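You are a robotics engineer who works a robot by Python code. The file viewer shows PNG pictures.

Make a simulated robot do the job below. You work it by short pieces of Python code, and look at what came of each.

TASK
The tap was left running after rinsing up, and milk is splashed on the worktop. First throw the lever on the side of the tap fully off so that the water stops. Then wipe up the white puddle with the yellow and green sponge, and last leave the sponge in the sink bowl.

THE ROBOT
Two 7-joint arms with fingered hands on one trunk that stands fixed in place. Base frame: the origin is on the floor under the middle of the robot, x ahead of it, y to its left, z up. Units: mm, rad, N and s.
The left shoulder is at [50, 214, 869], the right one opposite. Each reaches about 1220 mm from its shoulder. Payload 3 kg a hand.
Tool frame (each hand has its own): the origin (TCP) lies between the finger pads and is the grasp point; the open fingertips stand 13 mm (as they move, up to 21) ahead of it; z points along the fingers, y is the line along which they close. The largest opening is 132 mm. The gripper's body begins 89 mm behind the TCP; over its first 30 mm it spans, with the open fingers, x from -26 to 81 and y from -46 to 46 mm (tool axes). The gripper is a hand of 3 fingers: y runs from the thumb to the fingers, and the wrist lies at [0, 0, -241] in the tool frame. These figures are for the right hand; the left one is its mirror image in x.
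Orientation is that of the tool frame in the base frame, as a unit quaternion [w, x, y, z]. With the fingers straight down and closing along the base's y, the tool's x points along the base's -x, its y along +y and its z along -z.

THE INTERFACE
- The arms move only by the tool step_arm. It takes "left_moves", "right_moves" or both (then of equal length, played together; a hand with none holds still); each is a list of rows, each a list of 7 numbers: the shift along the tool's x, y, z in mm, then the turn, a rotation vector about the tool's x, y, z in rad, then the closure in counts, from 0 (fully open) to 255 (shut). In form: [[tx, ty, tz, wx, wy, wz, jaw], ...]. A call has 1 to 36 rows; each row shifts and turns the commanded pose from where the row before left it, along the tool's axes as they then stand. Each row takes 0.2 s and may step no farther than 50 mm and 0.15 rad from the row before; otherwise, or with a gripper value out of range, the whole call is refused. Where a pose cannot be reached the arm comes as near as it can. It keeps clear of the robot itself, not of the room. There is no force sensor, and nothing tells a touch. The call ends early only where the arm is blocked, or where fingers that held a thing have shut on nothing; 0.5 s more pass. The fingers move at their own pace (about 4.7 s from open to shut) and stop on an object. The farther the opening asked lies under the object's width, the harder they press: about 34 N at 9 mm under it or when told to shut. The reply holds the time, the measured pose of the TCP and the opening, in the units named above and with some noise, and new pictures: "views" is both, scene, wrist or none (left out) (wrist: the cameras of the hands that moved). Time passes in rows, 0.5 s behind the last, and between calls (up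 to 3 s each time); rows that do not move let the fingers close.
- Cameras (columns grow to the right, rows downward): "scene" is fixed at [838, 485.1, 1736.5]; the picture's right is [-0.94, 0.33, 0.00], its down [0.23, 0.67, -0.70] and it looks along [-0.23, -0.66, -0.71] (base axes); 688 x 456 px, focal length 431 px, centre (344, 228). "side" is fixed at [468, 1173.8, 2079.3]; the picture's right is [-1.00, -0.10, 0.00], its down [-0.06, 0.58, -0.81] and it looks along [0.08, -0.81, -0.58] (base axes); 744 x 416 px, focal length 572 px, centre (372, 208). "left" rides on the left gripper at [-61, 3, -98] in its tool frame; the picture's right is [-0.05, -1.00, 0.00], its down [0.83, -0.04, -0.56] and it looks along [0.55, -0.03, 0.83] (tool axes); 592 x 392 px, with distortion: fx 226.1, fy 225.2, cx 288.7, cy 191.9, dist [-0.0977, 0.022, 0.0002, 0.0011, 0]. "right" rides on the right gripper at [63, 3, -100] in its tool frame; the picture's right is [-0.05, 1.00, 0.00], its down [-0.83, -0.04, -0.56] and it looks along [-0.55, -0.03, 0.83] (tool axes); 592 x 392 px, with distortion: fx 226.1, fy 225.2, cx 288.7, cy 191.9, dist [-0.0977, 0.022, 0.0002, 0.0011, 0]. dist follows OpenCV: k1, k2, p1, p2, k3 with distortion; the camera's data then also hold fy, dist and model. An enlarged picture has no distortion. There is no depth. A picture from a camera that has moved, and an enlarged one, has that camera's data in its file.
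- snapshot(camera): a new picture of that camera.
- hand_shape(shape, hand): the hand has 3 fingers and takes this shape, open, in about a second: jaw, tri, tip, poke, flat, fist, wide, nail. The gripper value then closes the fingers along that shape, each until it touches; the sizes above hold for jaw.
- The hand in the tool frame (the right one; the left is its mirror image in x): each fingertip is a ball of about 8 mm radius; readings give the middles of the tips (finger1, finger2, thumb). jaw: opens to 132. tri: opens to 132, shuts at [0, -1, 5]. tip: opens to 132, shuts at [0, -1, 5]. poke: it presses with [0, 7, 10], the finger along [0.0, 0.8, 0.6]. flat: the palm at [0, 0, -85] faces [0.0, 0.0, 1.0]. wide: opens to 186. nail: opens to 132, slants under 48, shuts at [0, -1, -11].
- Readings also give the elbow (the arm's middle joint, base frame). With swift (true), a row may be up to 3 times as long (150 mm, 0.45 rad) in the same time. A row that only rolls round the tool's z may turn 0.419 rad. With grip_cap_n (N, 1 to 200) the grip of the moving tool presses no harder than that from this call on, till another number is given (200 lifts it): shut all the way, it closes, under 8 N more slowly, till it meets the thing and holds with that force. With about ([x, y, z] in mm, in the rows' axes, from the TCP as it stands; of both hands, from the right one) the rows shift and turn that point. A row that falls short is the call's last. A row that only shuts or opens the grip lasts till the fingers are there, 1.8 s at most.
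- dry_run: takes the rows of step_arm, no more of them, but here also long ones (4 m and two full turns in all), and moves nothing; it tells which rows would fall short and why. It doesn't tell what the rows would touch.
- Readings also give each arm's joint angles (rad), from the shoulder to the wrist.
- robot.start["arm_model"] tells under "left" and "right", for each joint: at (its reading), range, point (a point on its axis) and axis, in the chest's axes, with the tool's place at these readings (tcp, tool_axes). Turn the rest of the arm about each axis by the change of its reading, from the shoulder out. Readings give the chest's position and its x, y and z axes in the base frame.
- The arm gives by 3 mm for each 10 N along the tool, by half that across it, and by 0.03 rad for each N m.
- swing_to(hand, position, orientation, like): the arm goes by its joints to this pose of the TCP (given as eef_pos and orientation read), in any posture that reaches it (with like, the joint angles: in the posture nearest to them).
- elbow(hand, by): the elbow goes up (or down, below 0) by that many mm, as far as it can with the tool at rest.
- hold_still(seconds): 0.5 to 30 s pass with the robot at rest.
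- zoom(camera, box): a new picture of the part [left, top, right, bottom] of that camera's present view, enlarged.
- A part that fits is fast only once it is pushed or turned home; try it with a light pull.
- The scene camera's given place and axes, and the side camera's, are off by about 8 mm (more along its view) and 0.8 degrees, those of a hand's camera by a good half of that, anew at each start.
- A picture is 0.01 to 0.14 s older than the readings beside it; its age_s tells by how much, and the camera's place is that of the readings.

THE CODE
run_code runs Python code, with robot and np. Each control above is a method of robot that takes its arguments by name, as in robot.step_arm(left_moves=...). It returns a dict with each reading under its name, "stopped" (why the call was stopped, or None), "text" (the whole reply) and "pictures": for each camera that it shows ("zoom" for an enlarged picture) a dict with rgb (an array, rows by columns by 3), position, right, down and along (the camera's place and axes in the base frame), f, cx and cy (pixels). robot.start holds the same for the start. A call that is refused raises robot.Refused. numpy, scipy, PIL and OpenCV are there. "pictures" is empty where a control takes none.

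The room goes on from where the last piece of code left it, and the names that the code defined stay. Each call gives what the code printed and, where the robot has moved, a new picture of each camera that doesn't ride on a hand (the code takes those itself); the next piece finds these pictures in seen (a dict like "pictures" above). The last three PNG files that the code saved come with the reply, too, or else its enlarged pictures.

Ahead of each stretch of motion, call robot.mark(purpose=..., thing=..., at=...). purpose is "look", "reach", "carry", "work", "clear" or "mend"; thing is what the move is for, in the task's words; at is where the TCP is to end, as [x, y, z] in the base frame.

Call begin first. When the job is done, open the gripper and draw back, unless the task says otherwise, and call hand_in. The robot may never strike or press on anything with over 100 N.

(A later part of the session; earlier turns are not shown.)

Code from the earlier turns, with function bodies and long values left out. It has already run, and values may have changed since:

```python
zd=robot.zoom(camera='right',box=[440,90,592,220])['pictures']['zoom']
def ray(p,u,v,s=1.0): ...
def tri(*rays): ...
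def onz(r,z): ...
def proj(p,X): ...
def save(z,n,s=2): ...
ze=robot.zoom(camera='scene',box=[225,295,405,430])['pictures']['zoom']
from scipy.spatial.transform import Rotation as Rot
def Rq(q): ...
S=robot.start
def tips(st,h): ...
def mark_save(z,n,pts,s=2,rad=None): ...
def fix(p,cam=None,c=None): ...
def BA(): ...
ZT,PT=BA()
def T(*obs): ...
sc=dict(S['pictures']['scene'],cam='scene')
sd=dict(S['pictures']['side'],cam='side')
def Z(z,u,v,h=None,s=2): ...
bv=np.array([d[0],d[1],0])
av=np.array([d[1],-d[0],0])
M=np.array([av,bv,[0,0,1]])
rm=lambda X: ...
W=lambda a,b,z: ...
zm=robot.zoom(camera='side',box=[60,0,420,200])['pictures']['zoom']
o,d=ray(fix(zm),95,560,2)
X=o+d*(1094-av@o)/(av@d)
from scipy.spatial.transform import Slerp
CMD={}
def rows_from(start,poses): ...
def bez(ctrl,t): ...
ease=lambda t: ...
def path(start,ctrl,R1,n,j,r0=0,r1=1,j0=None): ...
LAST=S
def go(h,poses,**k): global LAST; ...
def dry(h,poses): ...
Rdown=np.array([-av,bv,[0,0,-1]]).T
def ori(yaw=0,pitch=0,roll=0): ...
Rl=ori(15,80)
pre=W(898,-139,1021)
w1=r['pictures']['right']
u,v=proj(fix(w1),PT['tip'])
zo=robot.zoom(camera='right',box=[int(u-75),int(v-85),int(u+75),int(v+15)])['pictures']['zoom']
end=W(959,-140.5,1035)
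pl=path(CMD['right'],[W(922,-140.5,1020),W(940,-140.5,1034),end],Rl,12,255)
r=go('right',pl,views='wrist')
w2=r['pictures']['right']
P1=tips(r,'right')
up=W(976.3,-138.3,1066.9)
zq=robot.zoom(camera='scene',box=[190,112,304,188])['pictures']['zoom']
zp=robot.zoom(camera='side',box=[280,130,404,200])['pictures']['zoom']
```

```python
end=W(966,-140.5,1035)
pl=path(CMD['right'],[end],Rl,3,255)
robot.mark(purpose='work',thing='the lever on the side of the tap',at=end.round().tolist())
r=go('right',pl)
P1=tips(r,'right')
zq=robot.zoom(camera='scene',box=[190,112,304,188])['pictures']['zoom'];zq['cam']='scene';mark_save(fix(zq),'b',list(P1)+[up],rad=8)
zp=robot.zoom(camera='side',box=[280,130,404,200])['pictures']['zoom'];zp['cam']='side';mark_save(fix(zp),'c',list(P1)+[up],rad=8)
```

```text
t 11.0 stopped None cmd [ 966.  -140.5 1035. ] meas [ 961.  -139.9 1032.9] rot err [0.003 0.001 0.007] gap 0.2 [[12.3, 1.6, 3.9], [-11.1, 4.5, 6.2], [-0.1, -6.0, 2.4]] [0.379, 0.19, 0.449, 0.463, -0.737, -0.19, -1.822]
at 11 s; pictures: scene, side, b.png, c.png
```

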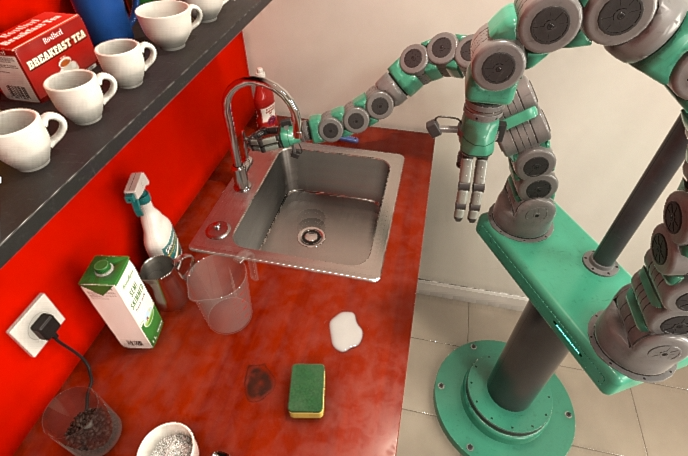

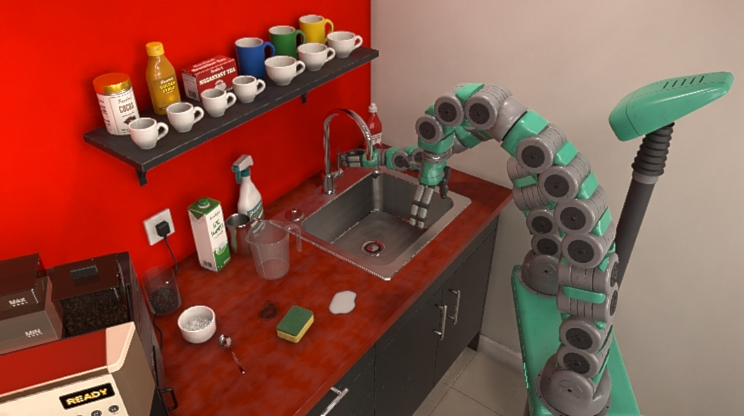

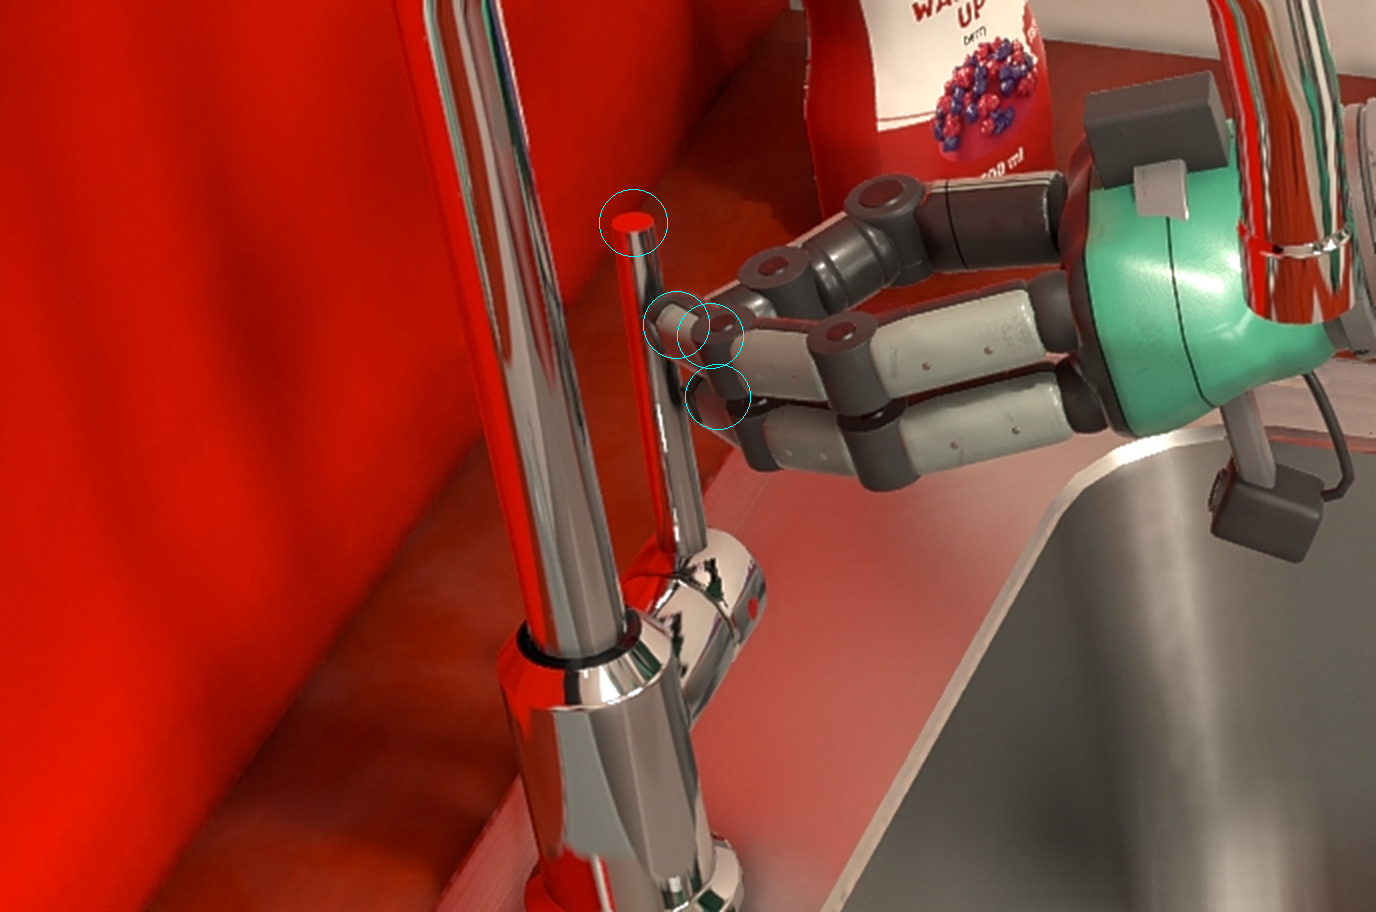

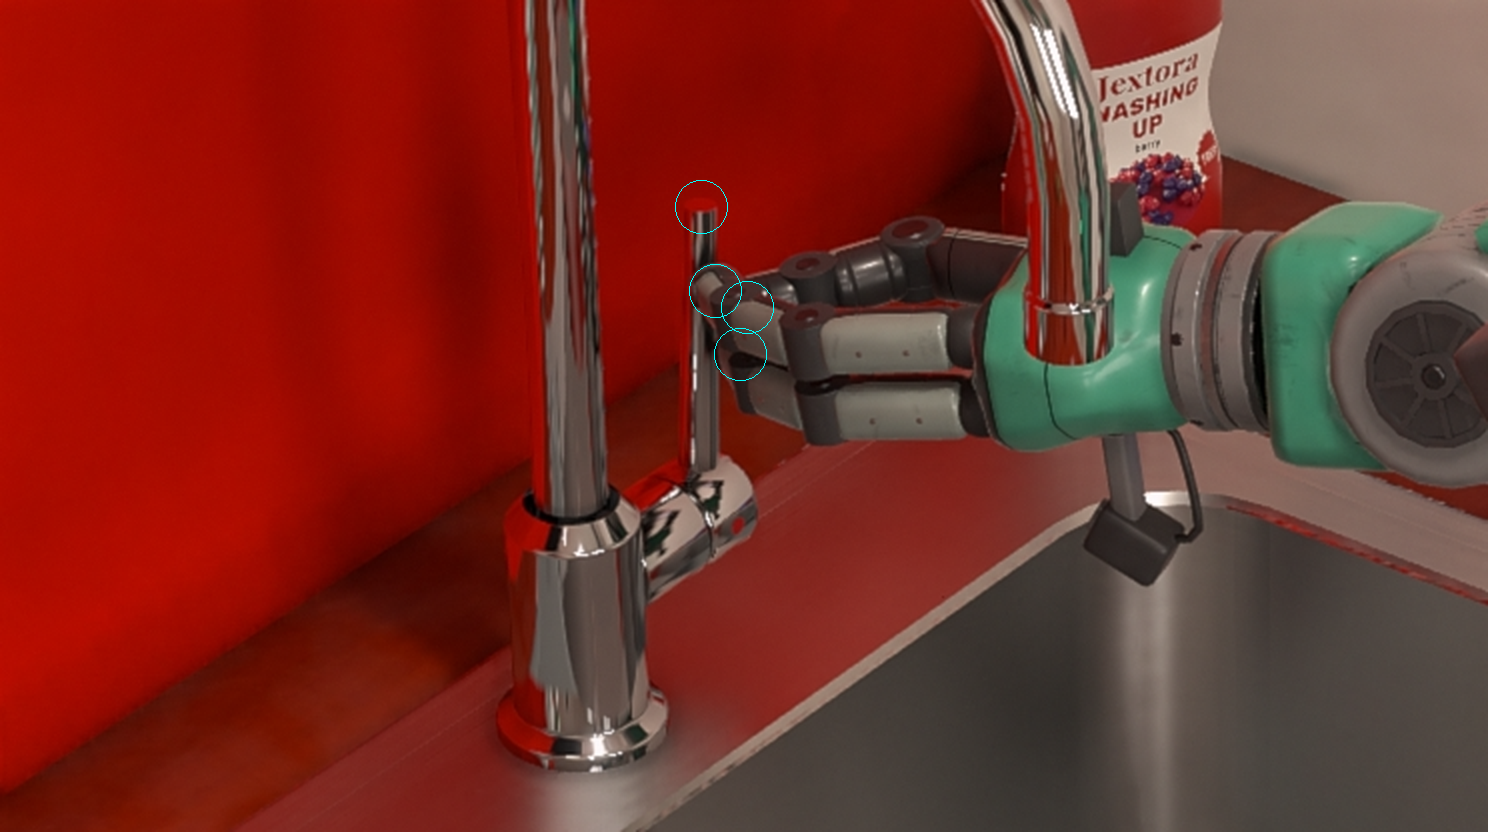

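```python
end=W(540,-200,1190)
pl=path(CMD['right'],[W(800,-180,1040),W(630,-210,1130),end],ori(8,10),20,255,.12,1)
pl=[(p,R,255 if i<4 else 0) for i,(p,R,j) in enumerate(pl)]
dry('right',pl)
robot.mark(purpose='clear',thing='the lever on the side of the tap',at=end.round().tolist())
r=go('right',pl)
zq=robot.zoom(camera='scene',box=[190,112,380,250])['pictures']['zoom'];zq['cam']='scene';mark_save(fix(zq),'a',[up],rad=8)
import cv2
def puddle(z):
    im=z['rgb'].astype(int);m=((im[...,1]>170)&(im[...,2]>160)).astype(np.uint8)
    cs,_=cv2.findContours(m,cv2.RETR_EXTERNAL,cv2.CHAIN_APPROX_NONE);out=[]
    for c in cs:
        X=np.array([rm(Z(z,u,v,s=1)) for u,v in c[:,0]])
        if 450<X[:,0].mean()<700 and 240<X[:,1].mean()<450 and len(c)>5: out.append(X)
    return out
PU=puddle(ze)[0];print(PU.min(0),PU.max(0),PU.mean(0));print(PU[::20,:2])
SC=np.array([[796.3,58.3,939.9],[735.5,81.2,942.7],[765.8,169.2,939.3],[827.,147.9,939.9]])
SC2=np.array([Z(ze,u,v,940) for u,v in ((536,464),(755,466),(741,790),(504,786))])
print([rm(x) for x in SC2],rm(SC2.mean(0)),rm(SC.mean(0)))
lo=(SC2[2]+SC2[3]-SC2[0]-SC2[1])/2;sh=(SC2[0]+SC2[3]-SC2[1]-SC2[2])/2
print(rm(lo),rm(sh),np.degrees(np.arctan2(-rm(lo)[0],rm(lo)[1])),np.degrees(np.arctan2(rm(sh)[1],rm(sh)[0])))
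Rs=ori(-78.2,0)
dry('left',[(W(612,498,1030),Rs,60),(W(612,498,930),Rs,60),(W(612,498,960),Rs,60),(W(660,370,930),Rs,60),(W(490,370,930),Rs,60),(W(490,300,930),Rs,60),(W(660,300,930),Rs,60),(W(600,300,1000),Rs,60),(W(680,50,1000),Rs,60),(W(680,50,760),Rs,60)])
print('jug',rm(Z(ze,90,266)),rm(Z(ze,265,110)),rm(Z(ze,200,225)),'sink rim',rm(Z(zd,405,120)),rm(Z(zd,290,385)))
print('jug handle',rm(tri(ray(fix(sc),254,278),ray(fix(sd),300,252))[0]))
```

```text
max step 38.62609110297552 0.10921166826412923
every row is in reach
right fingertips at the last pose, as now bent (base frame): [[351.0, -442.0, 1184.0], [375.0, -449.0, 1186.0], [359.0, -454.0, 1187.0]]
t 15.4 stopped None cmd [ 540. -200. 1190.] meas [ 540.4 -199.  1188.3] rot err [-0.003  0.004  0.002] gap 131.8 [[12.0, 73.2, 4.5], [-12.4, 74.1, 6.4], [-0.1, -76.3, 4.4]] [0.532, -0.047, 0.098, 0.398, -0.176, 0.508, -1.702]
[590.3 444.  910.6] [592.  450.8 910.6] [591.177 447.4   910.6  ]
[[592.  444. ]
 [591.7 445.2]]
[array([653.8, 458.4, 940. ]), array([590.2, 445. , 940. ]), array([570.7, 538.3, 940. ]), array([634.3, 551.1, 940. ])] [612.3 498.2 940. ] [612.2 498.5 940.4]
[-19.4  93.    0. ] [63.6 13.1  0. ] 11.783049544707342 11.638717693484843
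max step 426.3882831553859 1.4398968202768208
left hand would fall short: row 9 (row 9: joint 6 at its end (1 is at the shoulder); short by 22.0 mm and 0.0 rad; another posture of the arm reaches the last pose)
left fingertips at the last pose, as now bent (base frame): [[676.0, -341.0, 755.0], [683.0, -318.0, 755.0], [539.0, -281.0, 756.0]]
jug [822.1 409.  910.6] [788.3 340.2 910.6] [793.  387.  910.6] sink rim [524.9 192.3 910.6] [617.  198.3 910.6]
jug handle [814.8 257.3 920.3]
at 15 s; pictures: scene, side, a.png
```

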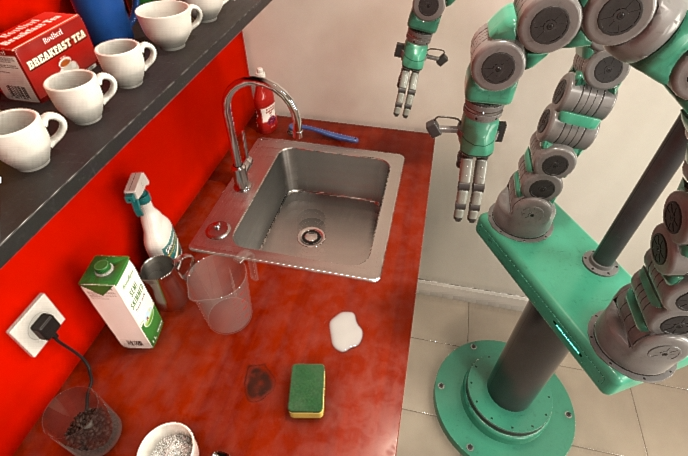

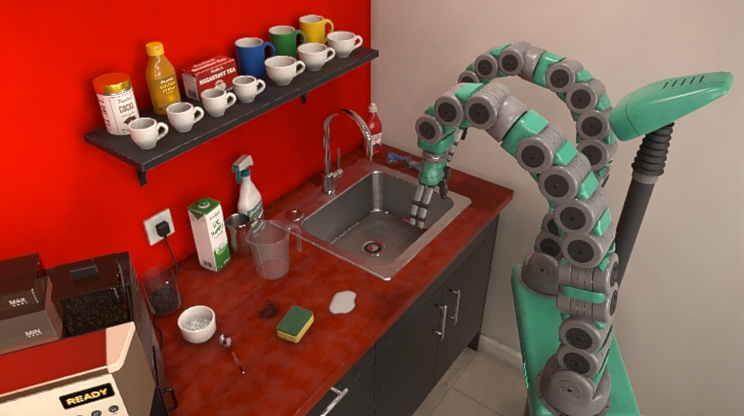

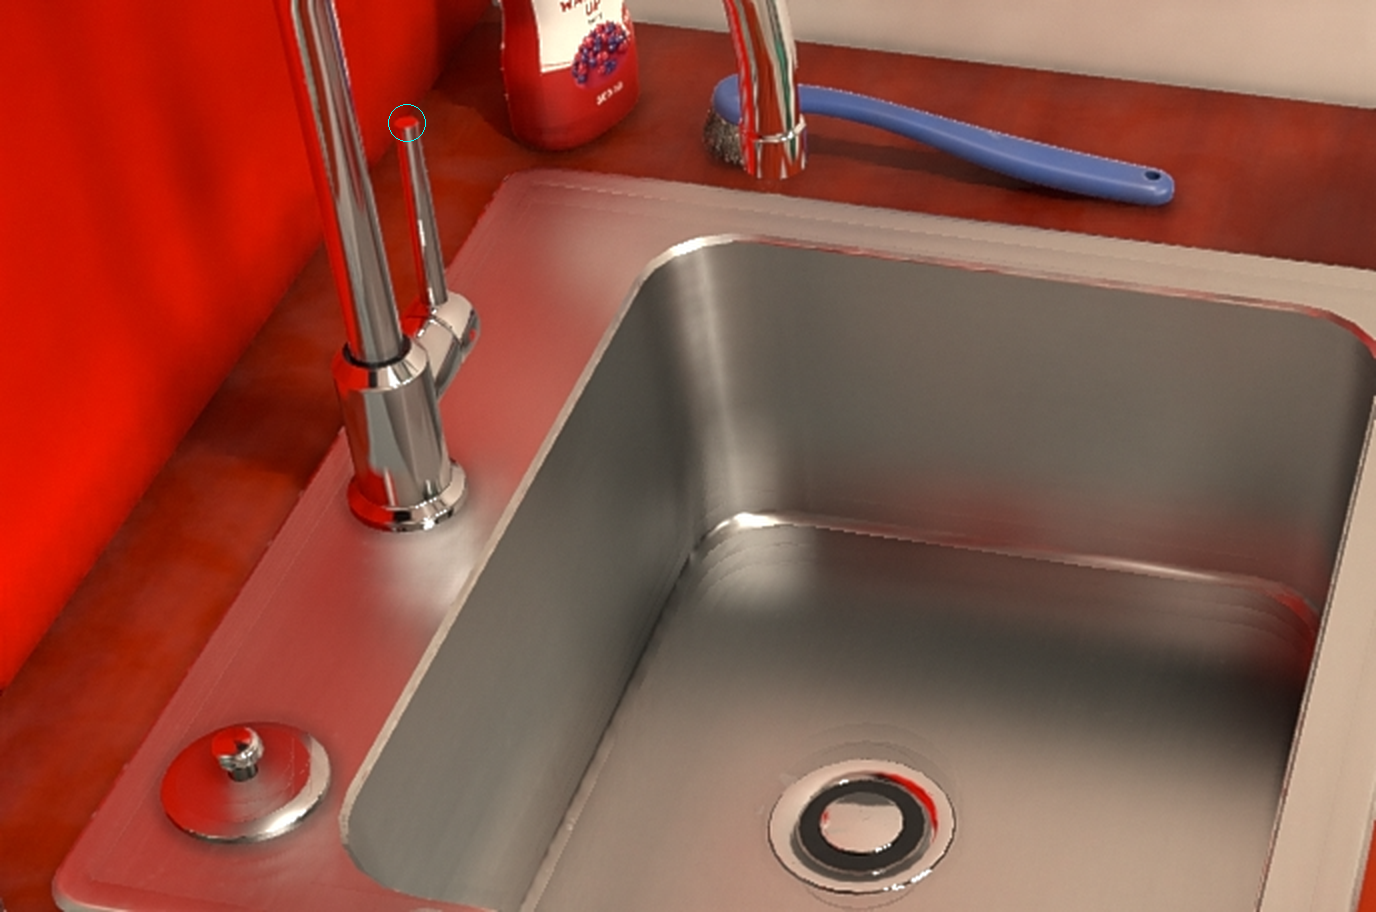

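```python
PU=max(puddle(ze),key=len);print(PU.min(0),PU.max(0),PU.mean(0));print(PU[::20,:2].tolist())
for yaw in (11.8,0,-15,-30,30,45):
    c,s=np.cos(np.radians(yaw)),np.sin(np.radians(yaw));q=PU[:,:2]@np.array([[c,-s],[s,c]]);print(yaw,np.ptp(q,axis=0))
for tgt,pit in (((680,50),0),((720,40),0),((760,50),0),((690,40),5),((690,40),10)):
    R2=Rot.from_rotvec(-bv*np.radians(pit)).as_matrix()@Rs
    print(tgt,pit);dry('left',[(W(612,498,1030),Rs,60),(W(612,498,925),Rs,60),(W(500,340,925),Rs,60),(W(600,300,1000),Rs,60),(W(*tgt,1000),R2,60),(W(*tgt,758),R2,60)])
```

```text
[531.4 294.6 910.6] [606.3 394.  910.6] [568.904 345.258 910.6  ]
[[582.2, 297.3], [593.8, 307.2], [603.1, 320.6], [605.4, 336.9], [600.6, 351.2], [594.6, 365.0], [589.4, 378.7], [578.1, 390.6], [564.6, 393.4], [553.4, 385.2], [542.3, 376.3], [534.3, 367.3], [531.4, 351.8], [534.1, 337.3], [545.9, 324.5], [554.0, 310.5], [562.4, 296.2], [576.2, 296.0]]
11.8 [70.417 97.793]
0 [74.9 99.4]
-15 [79.973 96.676]
-30 [83.337 89.722]
30 [69.306 93.457]
45 [79.479 88.035]
(680, 50) 0
max step 426.3882831553859 1.4398968202768208
left hand would fall short: row 5 (row 5: joint 6 at its end (1 is at the shoulder); short by 22.0 mm and 0.0 rad; another posture of the arm reaches the last pose)
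left fingertips at the last pose, as now bent (base frame): [[675.0, -341.0, 753.0], [683.0, -319.0, 753.0], [539.0, -281.0, 754.0]]
(720, 40) 0
max step 426.3882831553859 1.4398968202768208
left hand would fall short: row 5, 6 (row 5: joint 6 at its end (1 is at the shoulder); short by 98.0 mm and 0.0 rad; another posture of the arm reaches the last pose)
left fingertips at the last pose, as now bent (base frame): [[705.0, -370.0, 753.0], [713.0, -348.0, 753.0], [568.0, -310.0, 754.0]]
(760, 50) 0
max step 426.3882831553859 1.4398968202768208
left hand would fall short: row 5, 6 (row 5: joint 6 at its end (1 is at the shoulder); short by 141.0 mm and 0.0 rad; no clear posture reaches the last pose from here; it does with the tool turned by [-0.087, -0.244, 0.0] rad about the base axes)
left fingertips at the last pose, as now bent (base frame): [[744.0, -382.0, 753.0], [752.0, -359.0, 753.0], [607.0, -322.0, 754.0]]
(690, 40) 5
max step 426.3882831553859 1.4398968202768208
every row is in reach
left fingertips at the last pose, as now bent (base frame): [[679.0, -355.0, 759.0], [687.0, -332.0, 759.0], [543.0, -295.0, 747.0]]
(690, 40) 10
max step 426.3882831553859 1.4398968202768208
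every row is in reach
left fingertips at the last pose, as now bent (base frame): [[679.0, -355.0, 766.0], [687.0, -332.0, 765.0], [544.0, -296.0, 741.0]]
at 15 s; pictures: scene, side
```

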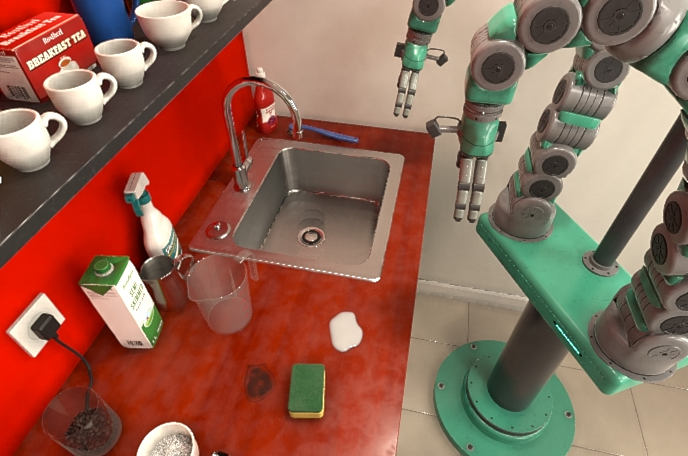

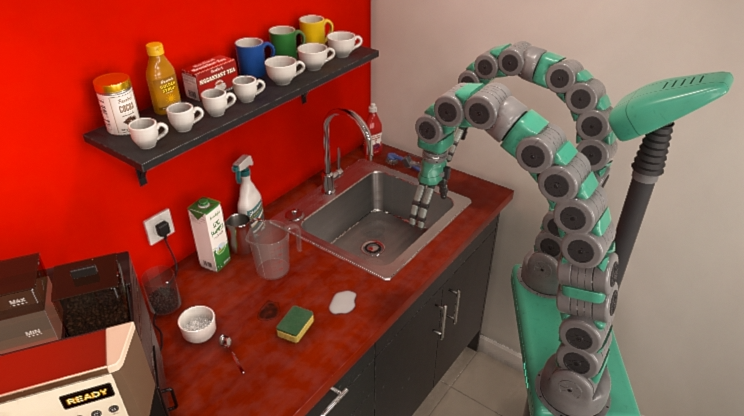

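```python
G=W(612.3,498.3,940)
Rs=ori(-78.3,0)
pl=path(CMD['left'],[W(470,380,1170),W(610,498,1080),G],Rs,20,65,0,.75)
dry('left',pl)
def lean(pl,deg,ax=None,t0=0,t1=1):
    ax=-bv if ax is None else ax;n=len(pl);out=[]
    for i,(p,R,j) in enumerate(pl):
        t=np.clip(((i+1)/n-t0)/(t1-t0),0,1)
        out.append((p,Rot.from_rotvec(np.array(ax)*np.radians(deg)*np.sin(np.pi*t)**2).as_matrix()@R,j))
    return out
for dg in (5,10,15):
    dry('left',lean(pl,dg,np.array([-.2,-.98,0]),0,.9))
```

```text
max step 41.47031133232671 0.1506926384697726
every row is in reach
left fingertips at the last pose, as now bent (base frame): [[847.0, 78.0, 935.0], [855.0, 101.0, 935.0], [710.0, 138.0, 936.0]]
max step 41.4703113323267 0.150883389234337
every row is in reach
left fingertips at the last pose, as now bent (base frame): [[847.0, 78.0, 935.0], [855.0, 101.0, 935.0], [711.0, 138.0, 936.0]]
max step 41.47031133232671 0.1514528580966514
every row is in reach
left fingertips at the last pose, as now bent (base frame): [[847.0, 78.0, 935.0], [855.0, 101.0, 935.0], [710.0, 138.0, 936.0]]
max step 41.470311332326716 0.15239679957810165
every row is in reach
left fingertips at the last pose, as now bent (base frame): [[847.0, 79.0, 935.0], [855.0, 101.0, 935.0], [710.0, 139.0, 936.0]]
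at 15 s; pictures: scene, side
```

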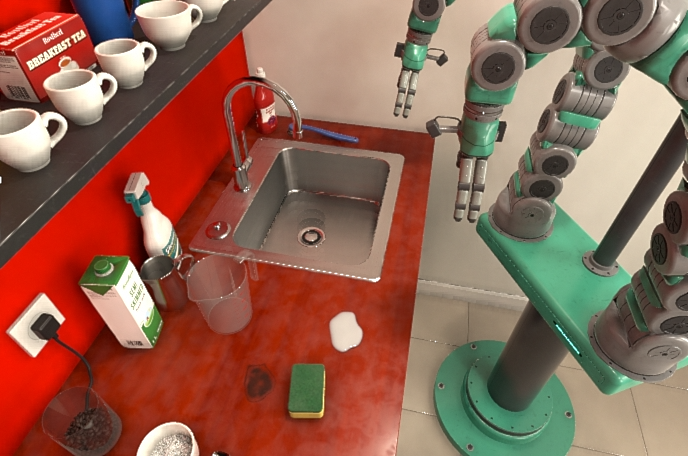

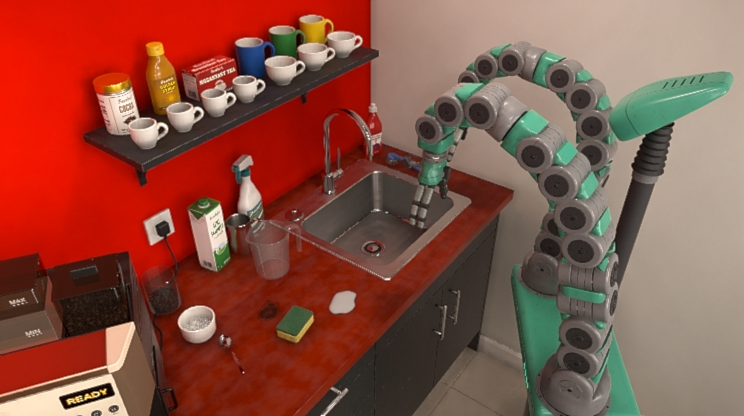

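```python
pl=path(CMD['left'],[W(470,380,1170),W(610,498,1080),G],Rs,20,70,0,.8)
robot.mark(purpose='reach',thing='the yellow and green sponge',at=G.round().tolist())
r=go('left',pl,views='wrist')
w3=r['pictures']['left'];w3['cam']='left'
P1=tips(r,'left');print([rm(p) for p in P1])
mark_save(fix(w3),'a',list(P1)+list(SC2),rad=8)
def look(r=None,b1=[225,295,405,430],b2=[245,265,400,352]):
    pts=[] if r is None else list(tips(r,'left'))
    z1=robot.zoom(camera='scene',box=b1)['pictures']['zoom'];z1['cam']='scene';mark_save(fix(z1),'b',pts,rad=8)
    z2=robot.zoom(camera='side',box=b2)['pictures']['zoom'];z2['cam']='side';mark_save(fix(z2),'c',pts,rad=8)
    return z1,z2
z1,z2=look(r)
```

```text
t 19.8 stopped None cmd [612.3 498.3 940. ] meas [612.9 498.9 939.4] rot err [-0.001 -0.002  0.003] gap 93.9 [[-11.7, 56.4, 4.7], [11.6, 55.6, 5.3], [0.2, -57.0, 4.2]] [-0.323, 0.356, 0.122, 0.091, -0.117, 0.565, -0.239]
[array([670.5, 499.1, 934.8]), array([664.9, 521.7, 934.2]), array([557.1, 487.4, 935.1])]
at 20 s; pictures: scene, side, a.png, b.png, c.png
```

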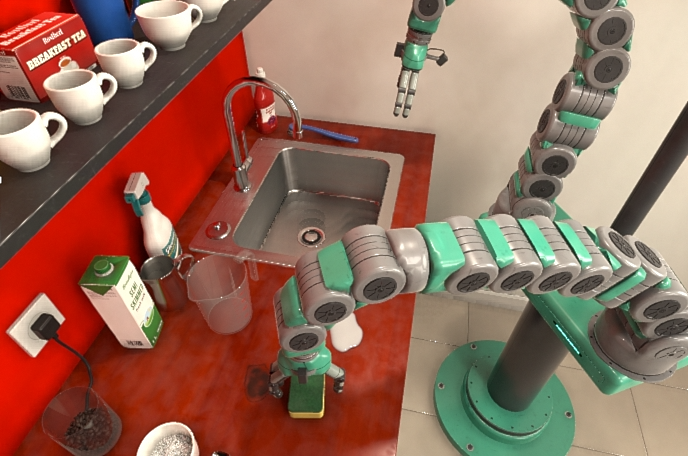

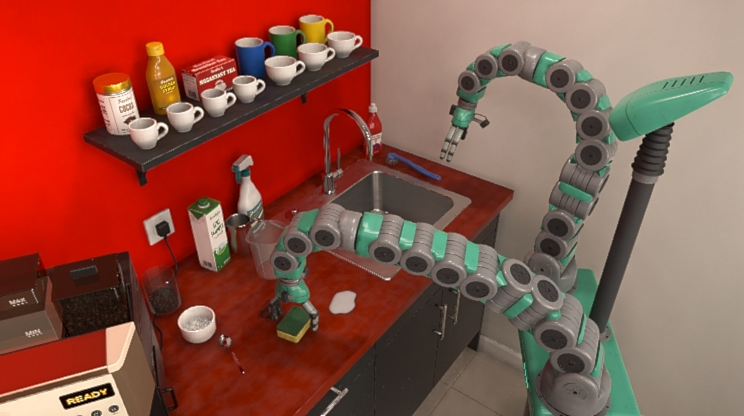

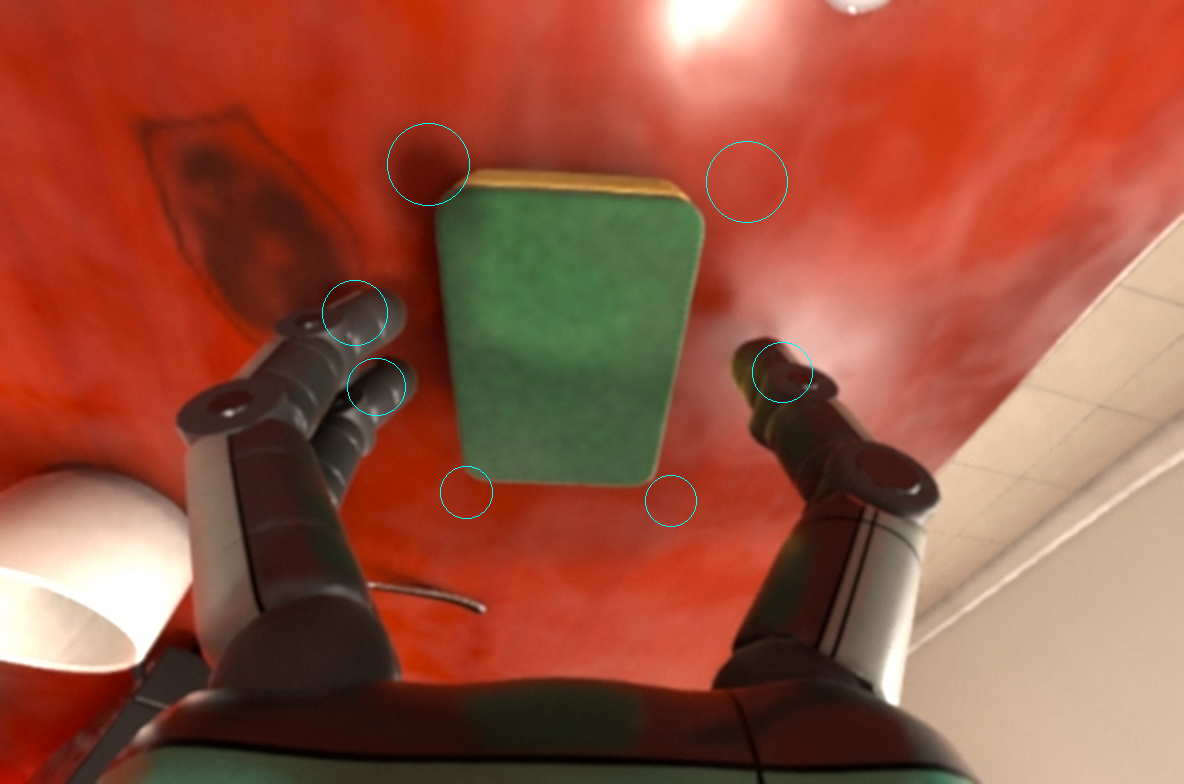

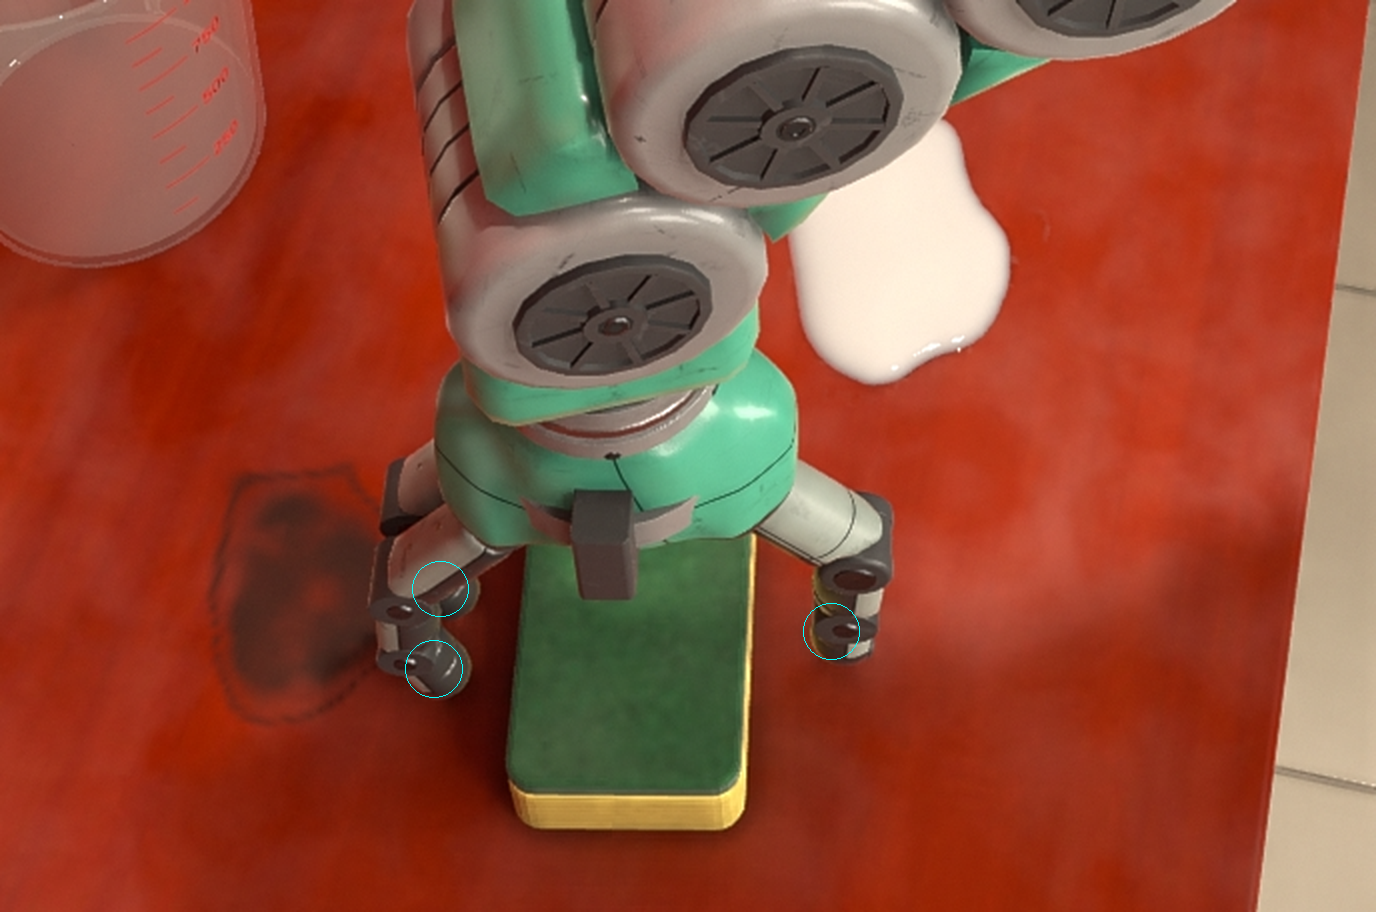

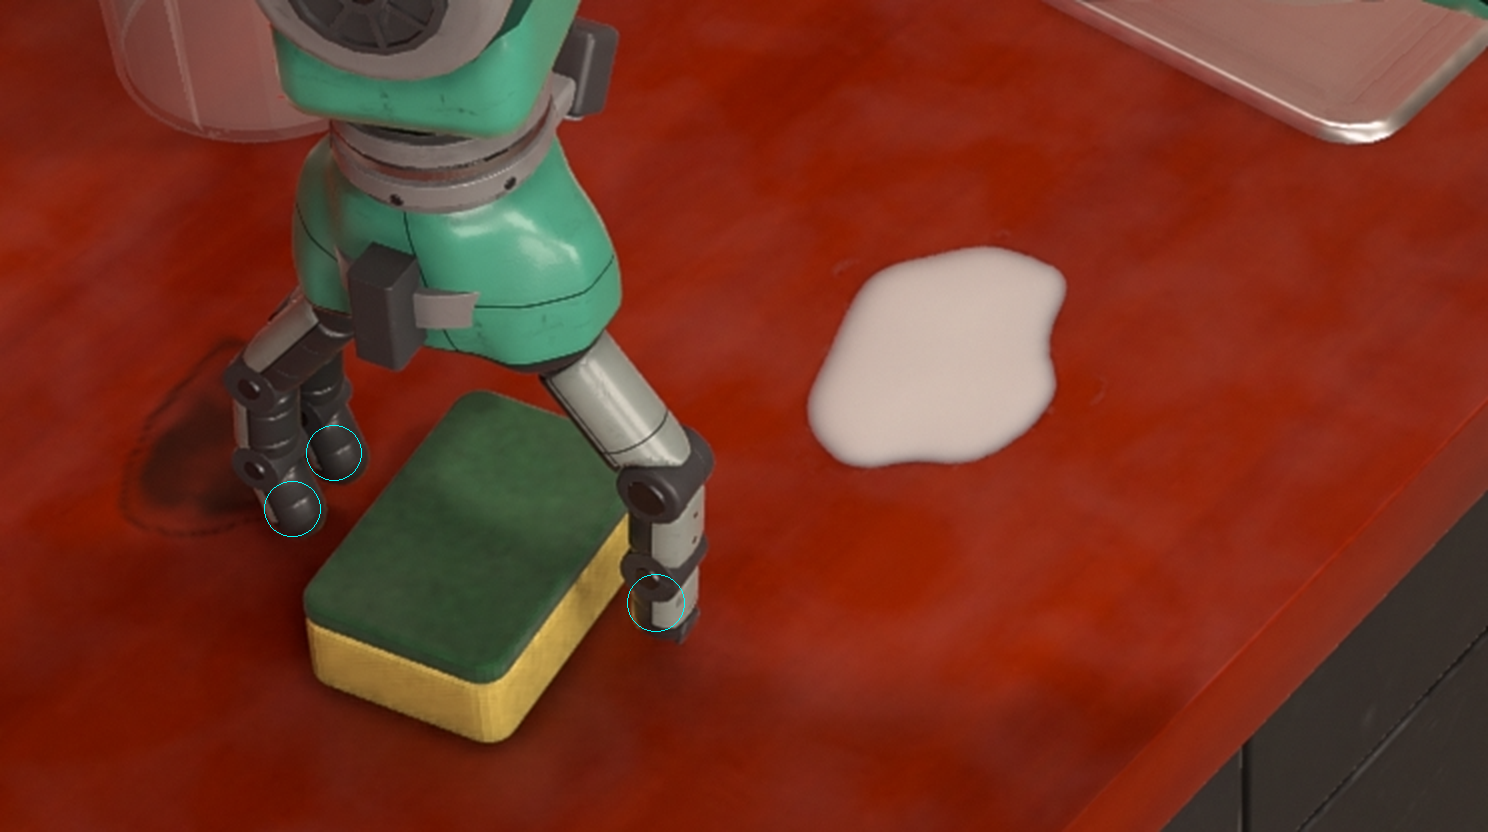

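```python
G=W(612.3,498.3,933)
pl=path(CMD['left'],[G],Rs,2,110,j0=70)+[(G,Rs,255)]
robot.mark(purpose='reach',thing='the yellow and green sponge',at=G.round().tolist())
r=go('left',pl,views='wrist',grip_cap_n=18)
w4=r['pictures']['left'];w4['cam']='left'
P1=tips(r,'left');print([rm(p) for p in P1])
save(w4,'a')
z1,z2=look(r)
```

```text
t 25.3 stopped None cmd [612.3 498.3 933. ] meas [613.1 499.2 933. ] rot err [-0.001 -0.002  0.003] gap 25.8 [[-12.0, -1.8, 2.8], [12.1, -1.0, 3.1], [0.2, -41.4, 4.1]] [-0.321, 0.356, 0.122, 0.096, -0.117, 0.559, -0.237]
[array([613.8, 487.1, 930.2]), array([609.6, 510.8, 929.9]), array([572.5, 490.8, 928.8])]
at 25 s; pictures: scene, side, a.png, b.png, c.png
```

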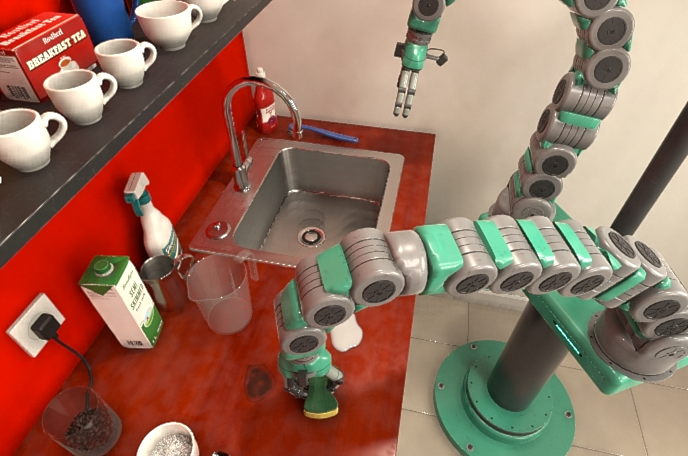

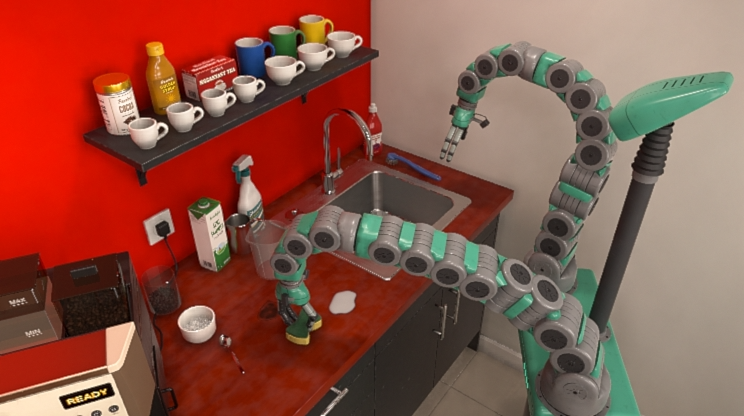

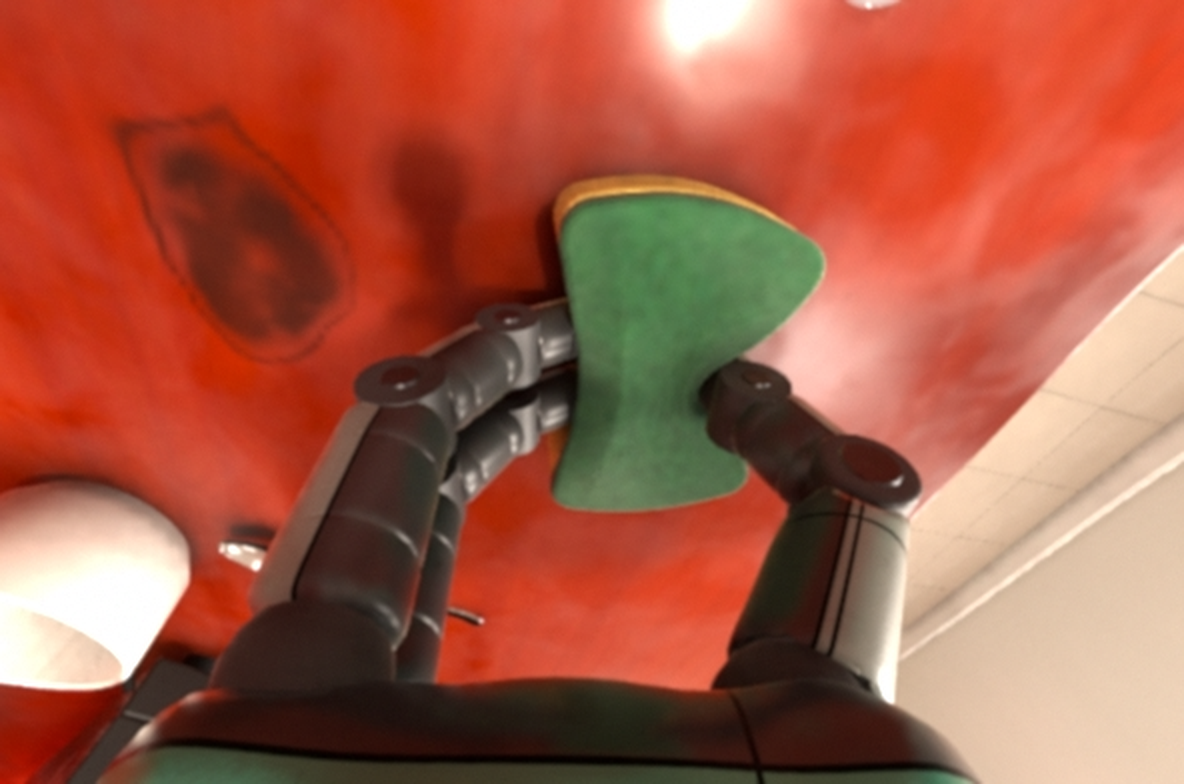

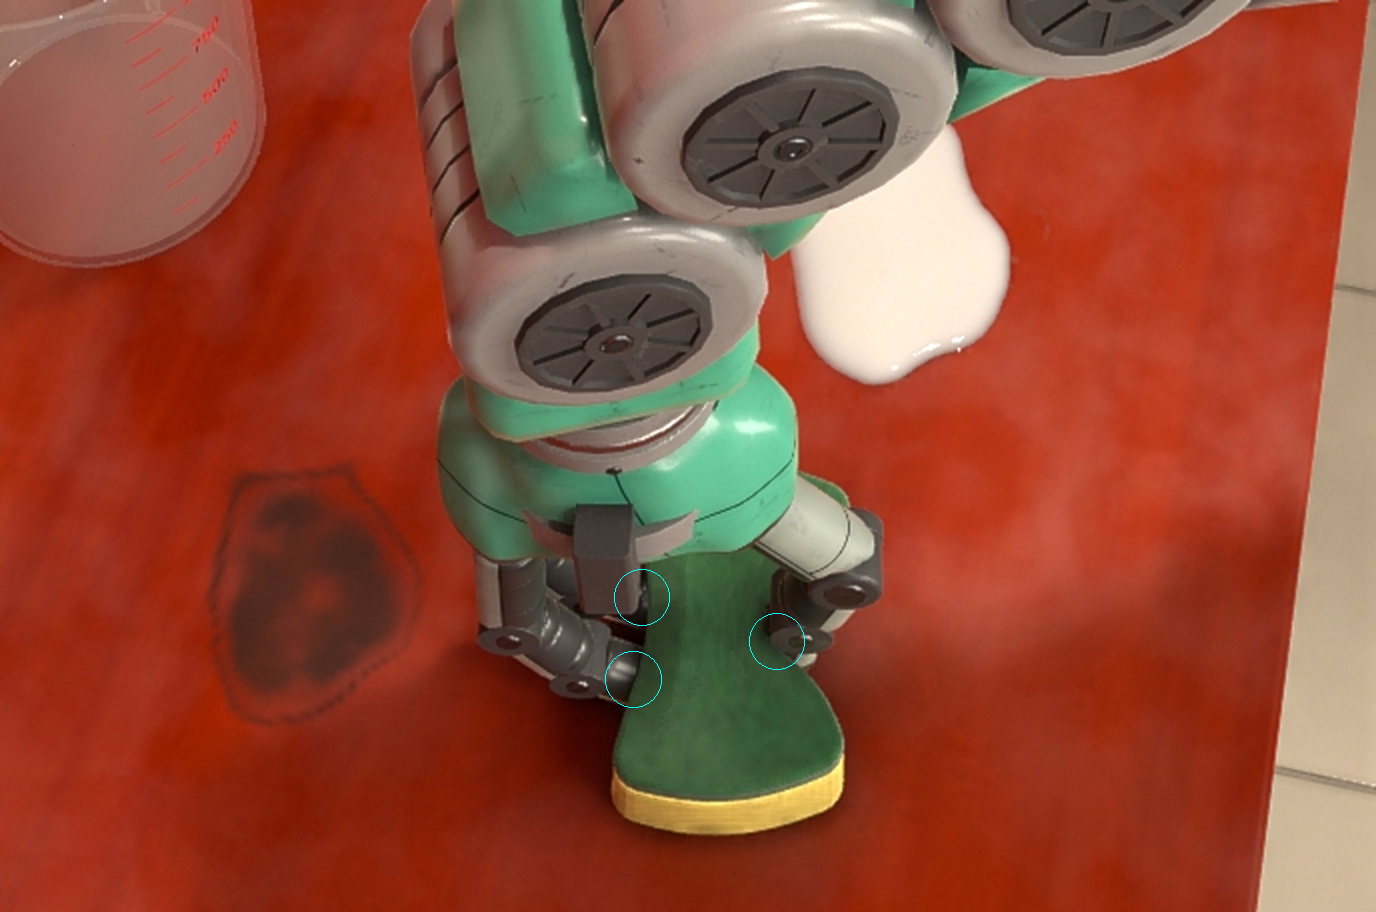

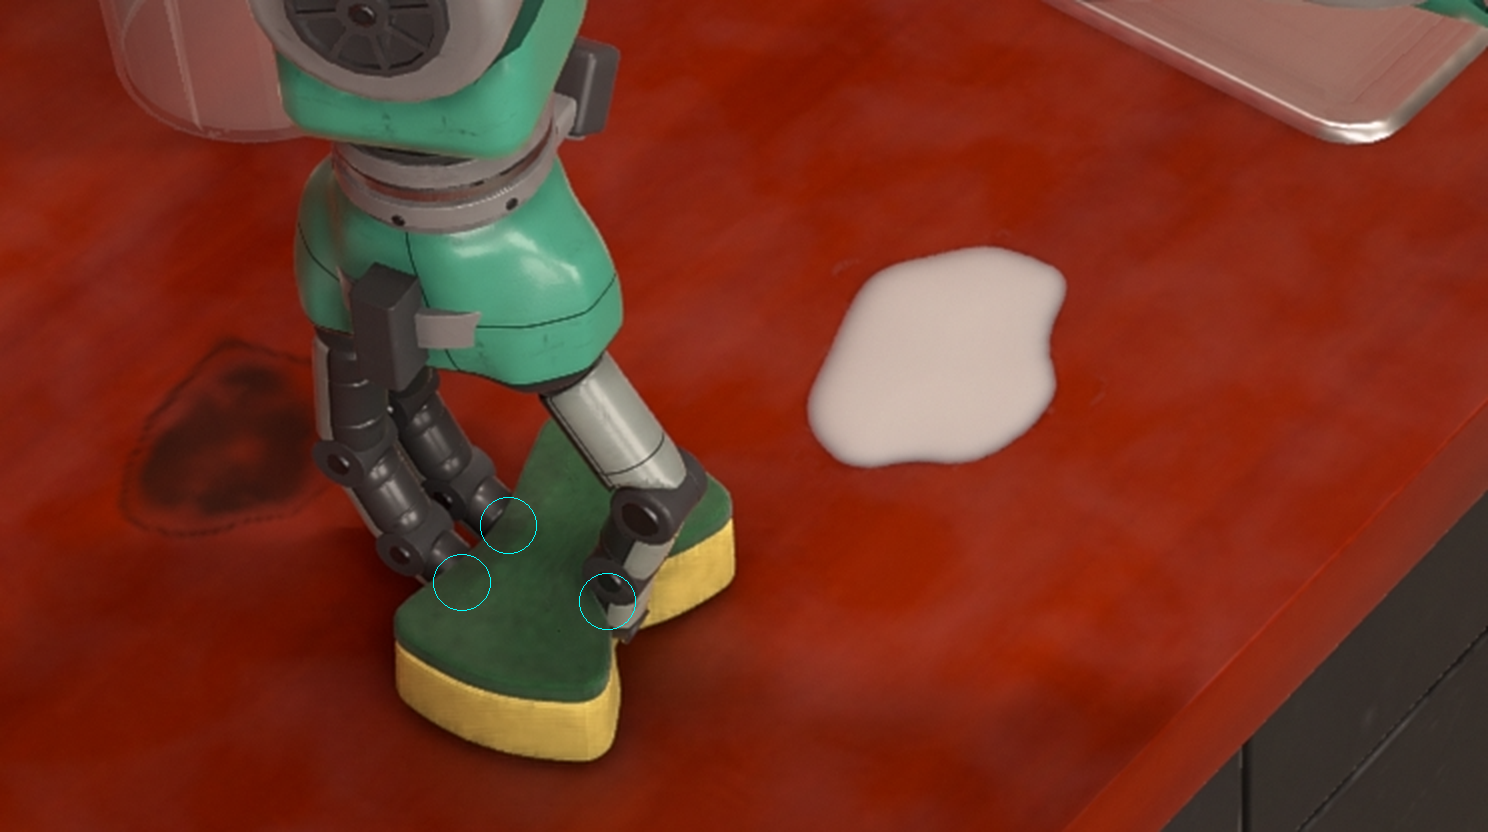

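```python
ey=Rs[:,1];ex=Rs[:,0];PC=W(569,344,0);print(rm(ex*100),rm(ey*100))
def SP(u,w,z): return PC+u*ey+w*ex+np.array([0,0,z])
A=SP(-72,20,929.5);print(rm(A))
pl=[(G+[0,0,.3],Rs,180),(G+[0,0,1.],Rs,180)]
pl+=path(pl[-1][:2],[G+[0,0,40],A+[0,0,45],A],Rs,12,180)
dry('left',pl)
robot.mark(purpose='carry',thing='the yellow and green sponge',at=A.round().tolist())
r=go('left',pl,views='wrist')
w4=r['pictures']['left'];w4['cam']='left'
P1=tips(r,'left');print([rm(p) for p in P1])
save(w4,'a')
z1,z2=look(r,[270,280,430,386],[275,262,415,340])
```

```text
[-20.3  97.9   0. ] [97.9 20.3  0. ]
[494.4 349.  929.5]
max step 36.18230756997284 1.8013110049392645e-16
every row is in reach
left fingertips at the last pose, as now bent (base frame): [[598.0, 35.0, 926.0], [607.0, 58.0, 926.0], [565.0, 60.0, 926.0]]
t 28.9 stopped None cmd [494.4 349.  929.5] meas [493.9 349.8 929.6] rot err [ 0.001 -0.003  0.003] gap 38.6 [[-12.8, 28.8, 6.0], [11.5, 28.1, 6.0], [0.2, -31.4, 5.1]] [-0.389, 0.182, 0.089, 0.361, -0.168, 0.38, 0.031]
[array([524.8, 343.2, 923.7]), array([519.1, 366.8, 923.7]), array([463.2, 343.5, 924.4])]
at 29 s; pictures: scene, side, a.png, b.png, c.png
```

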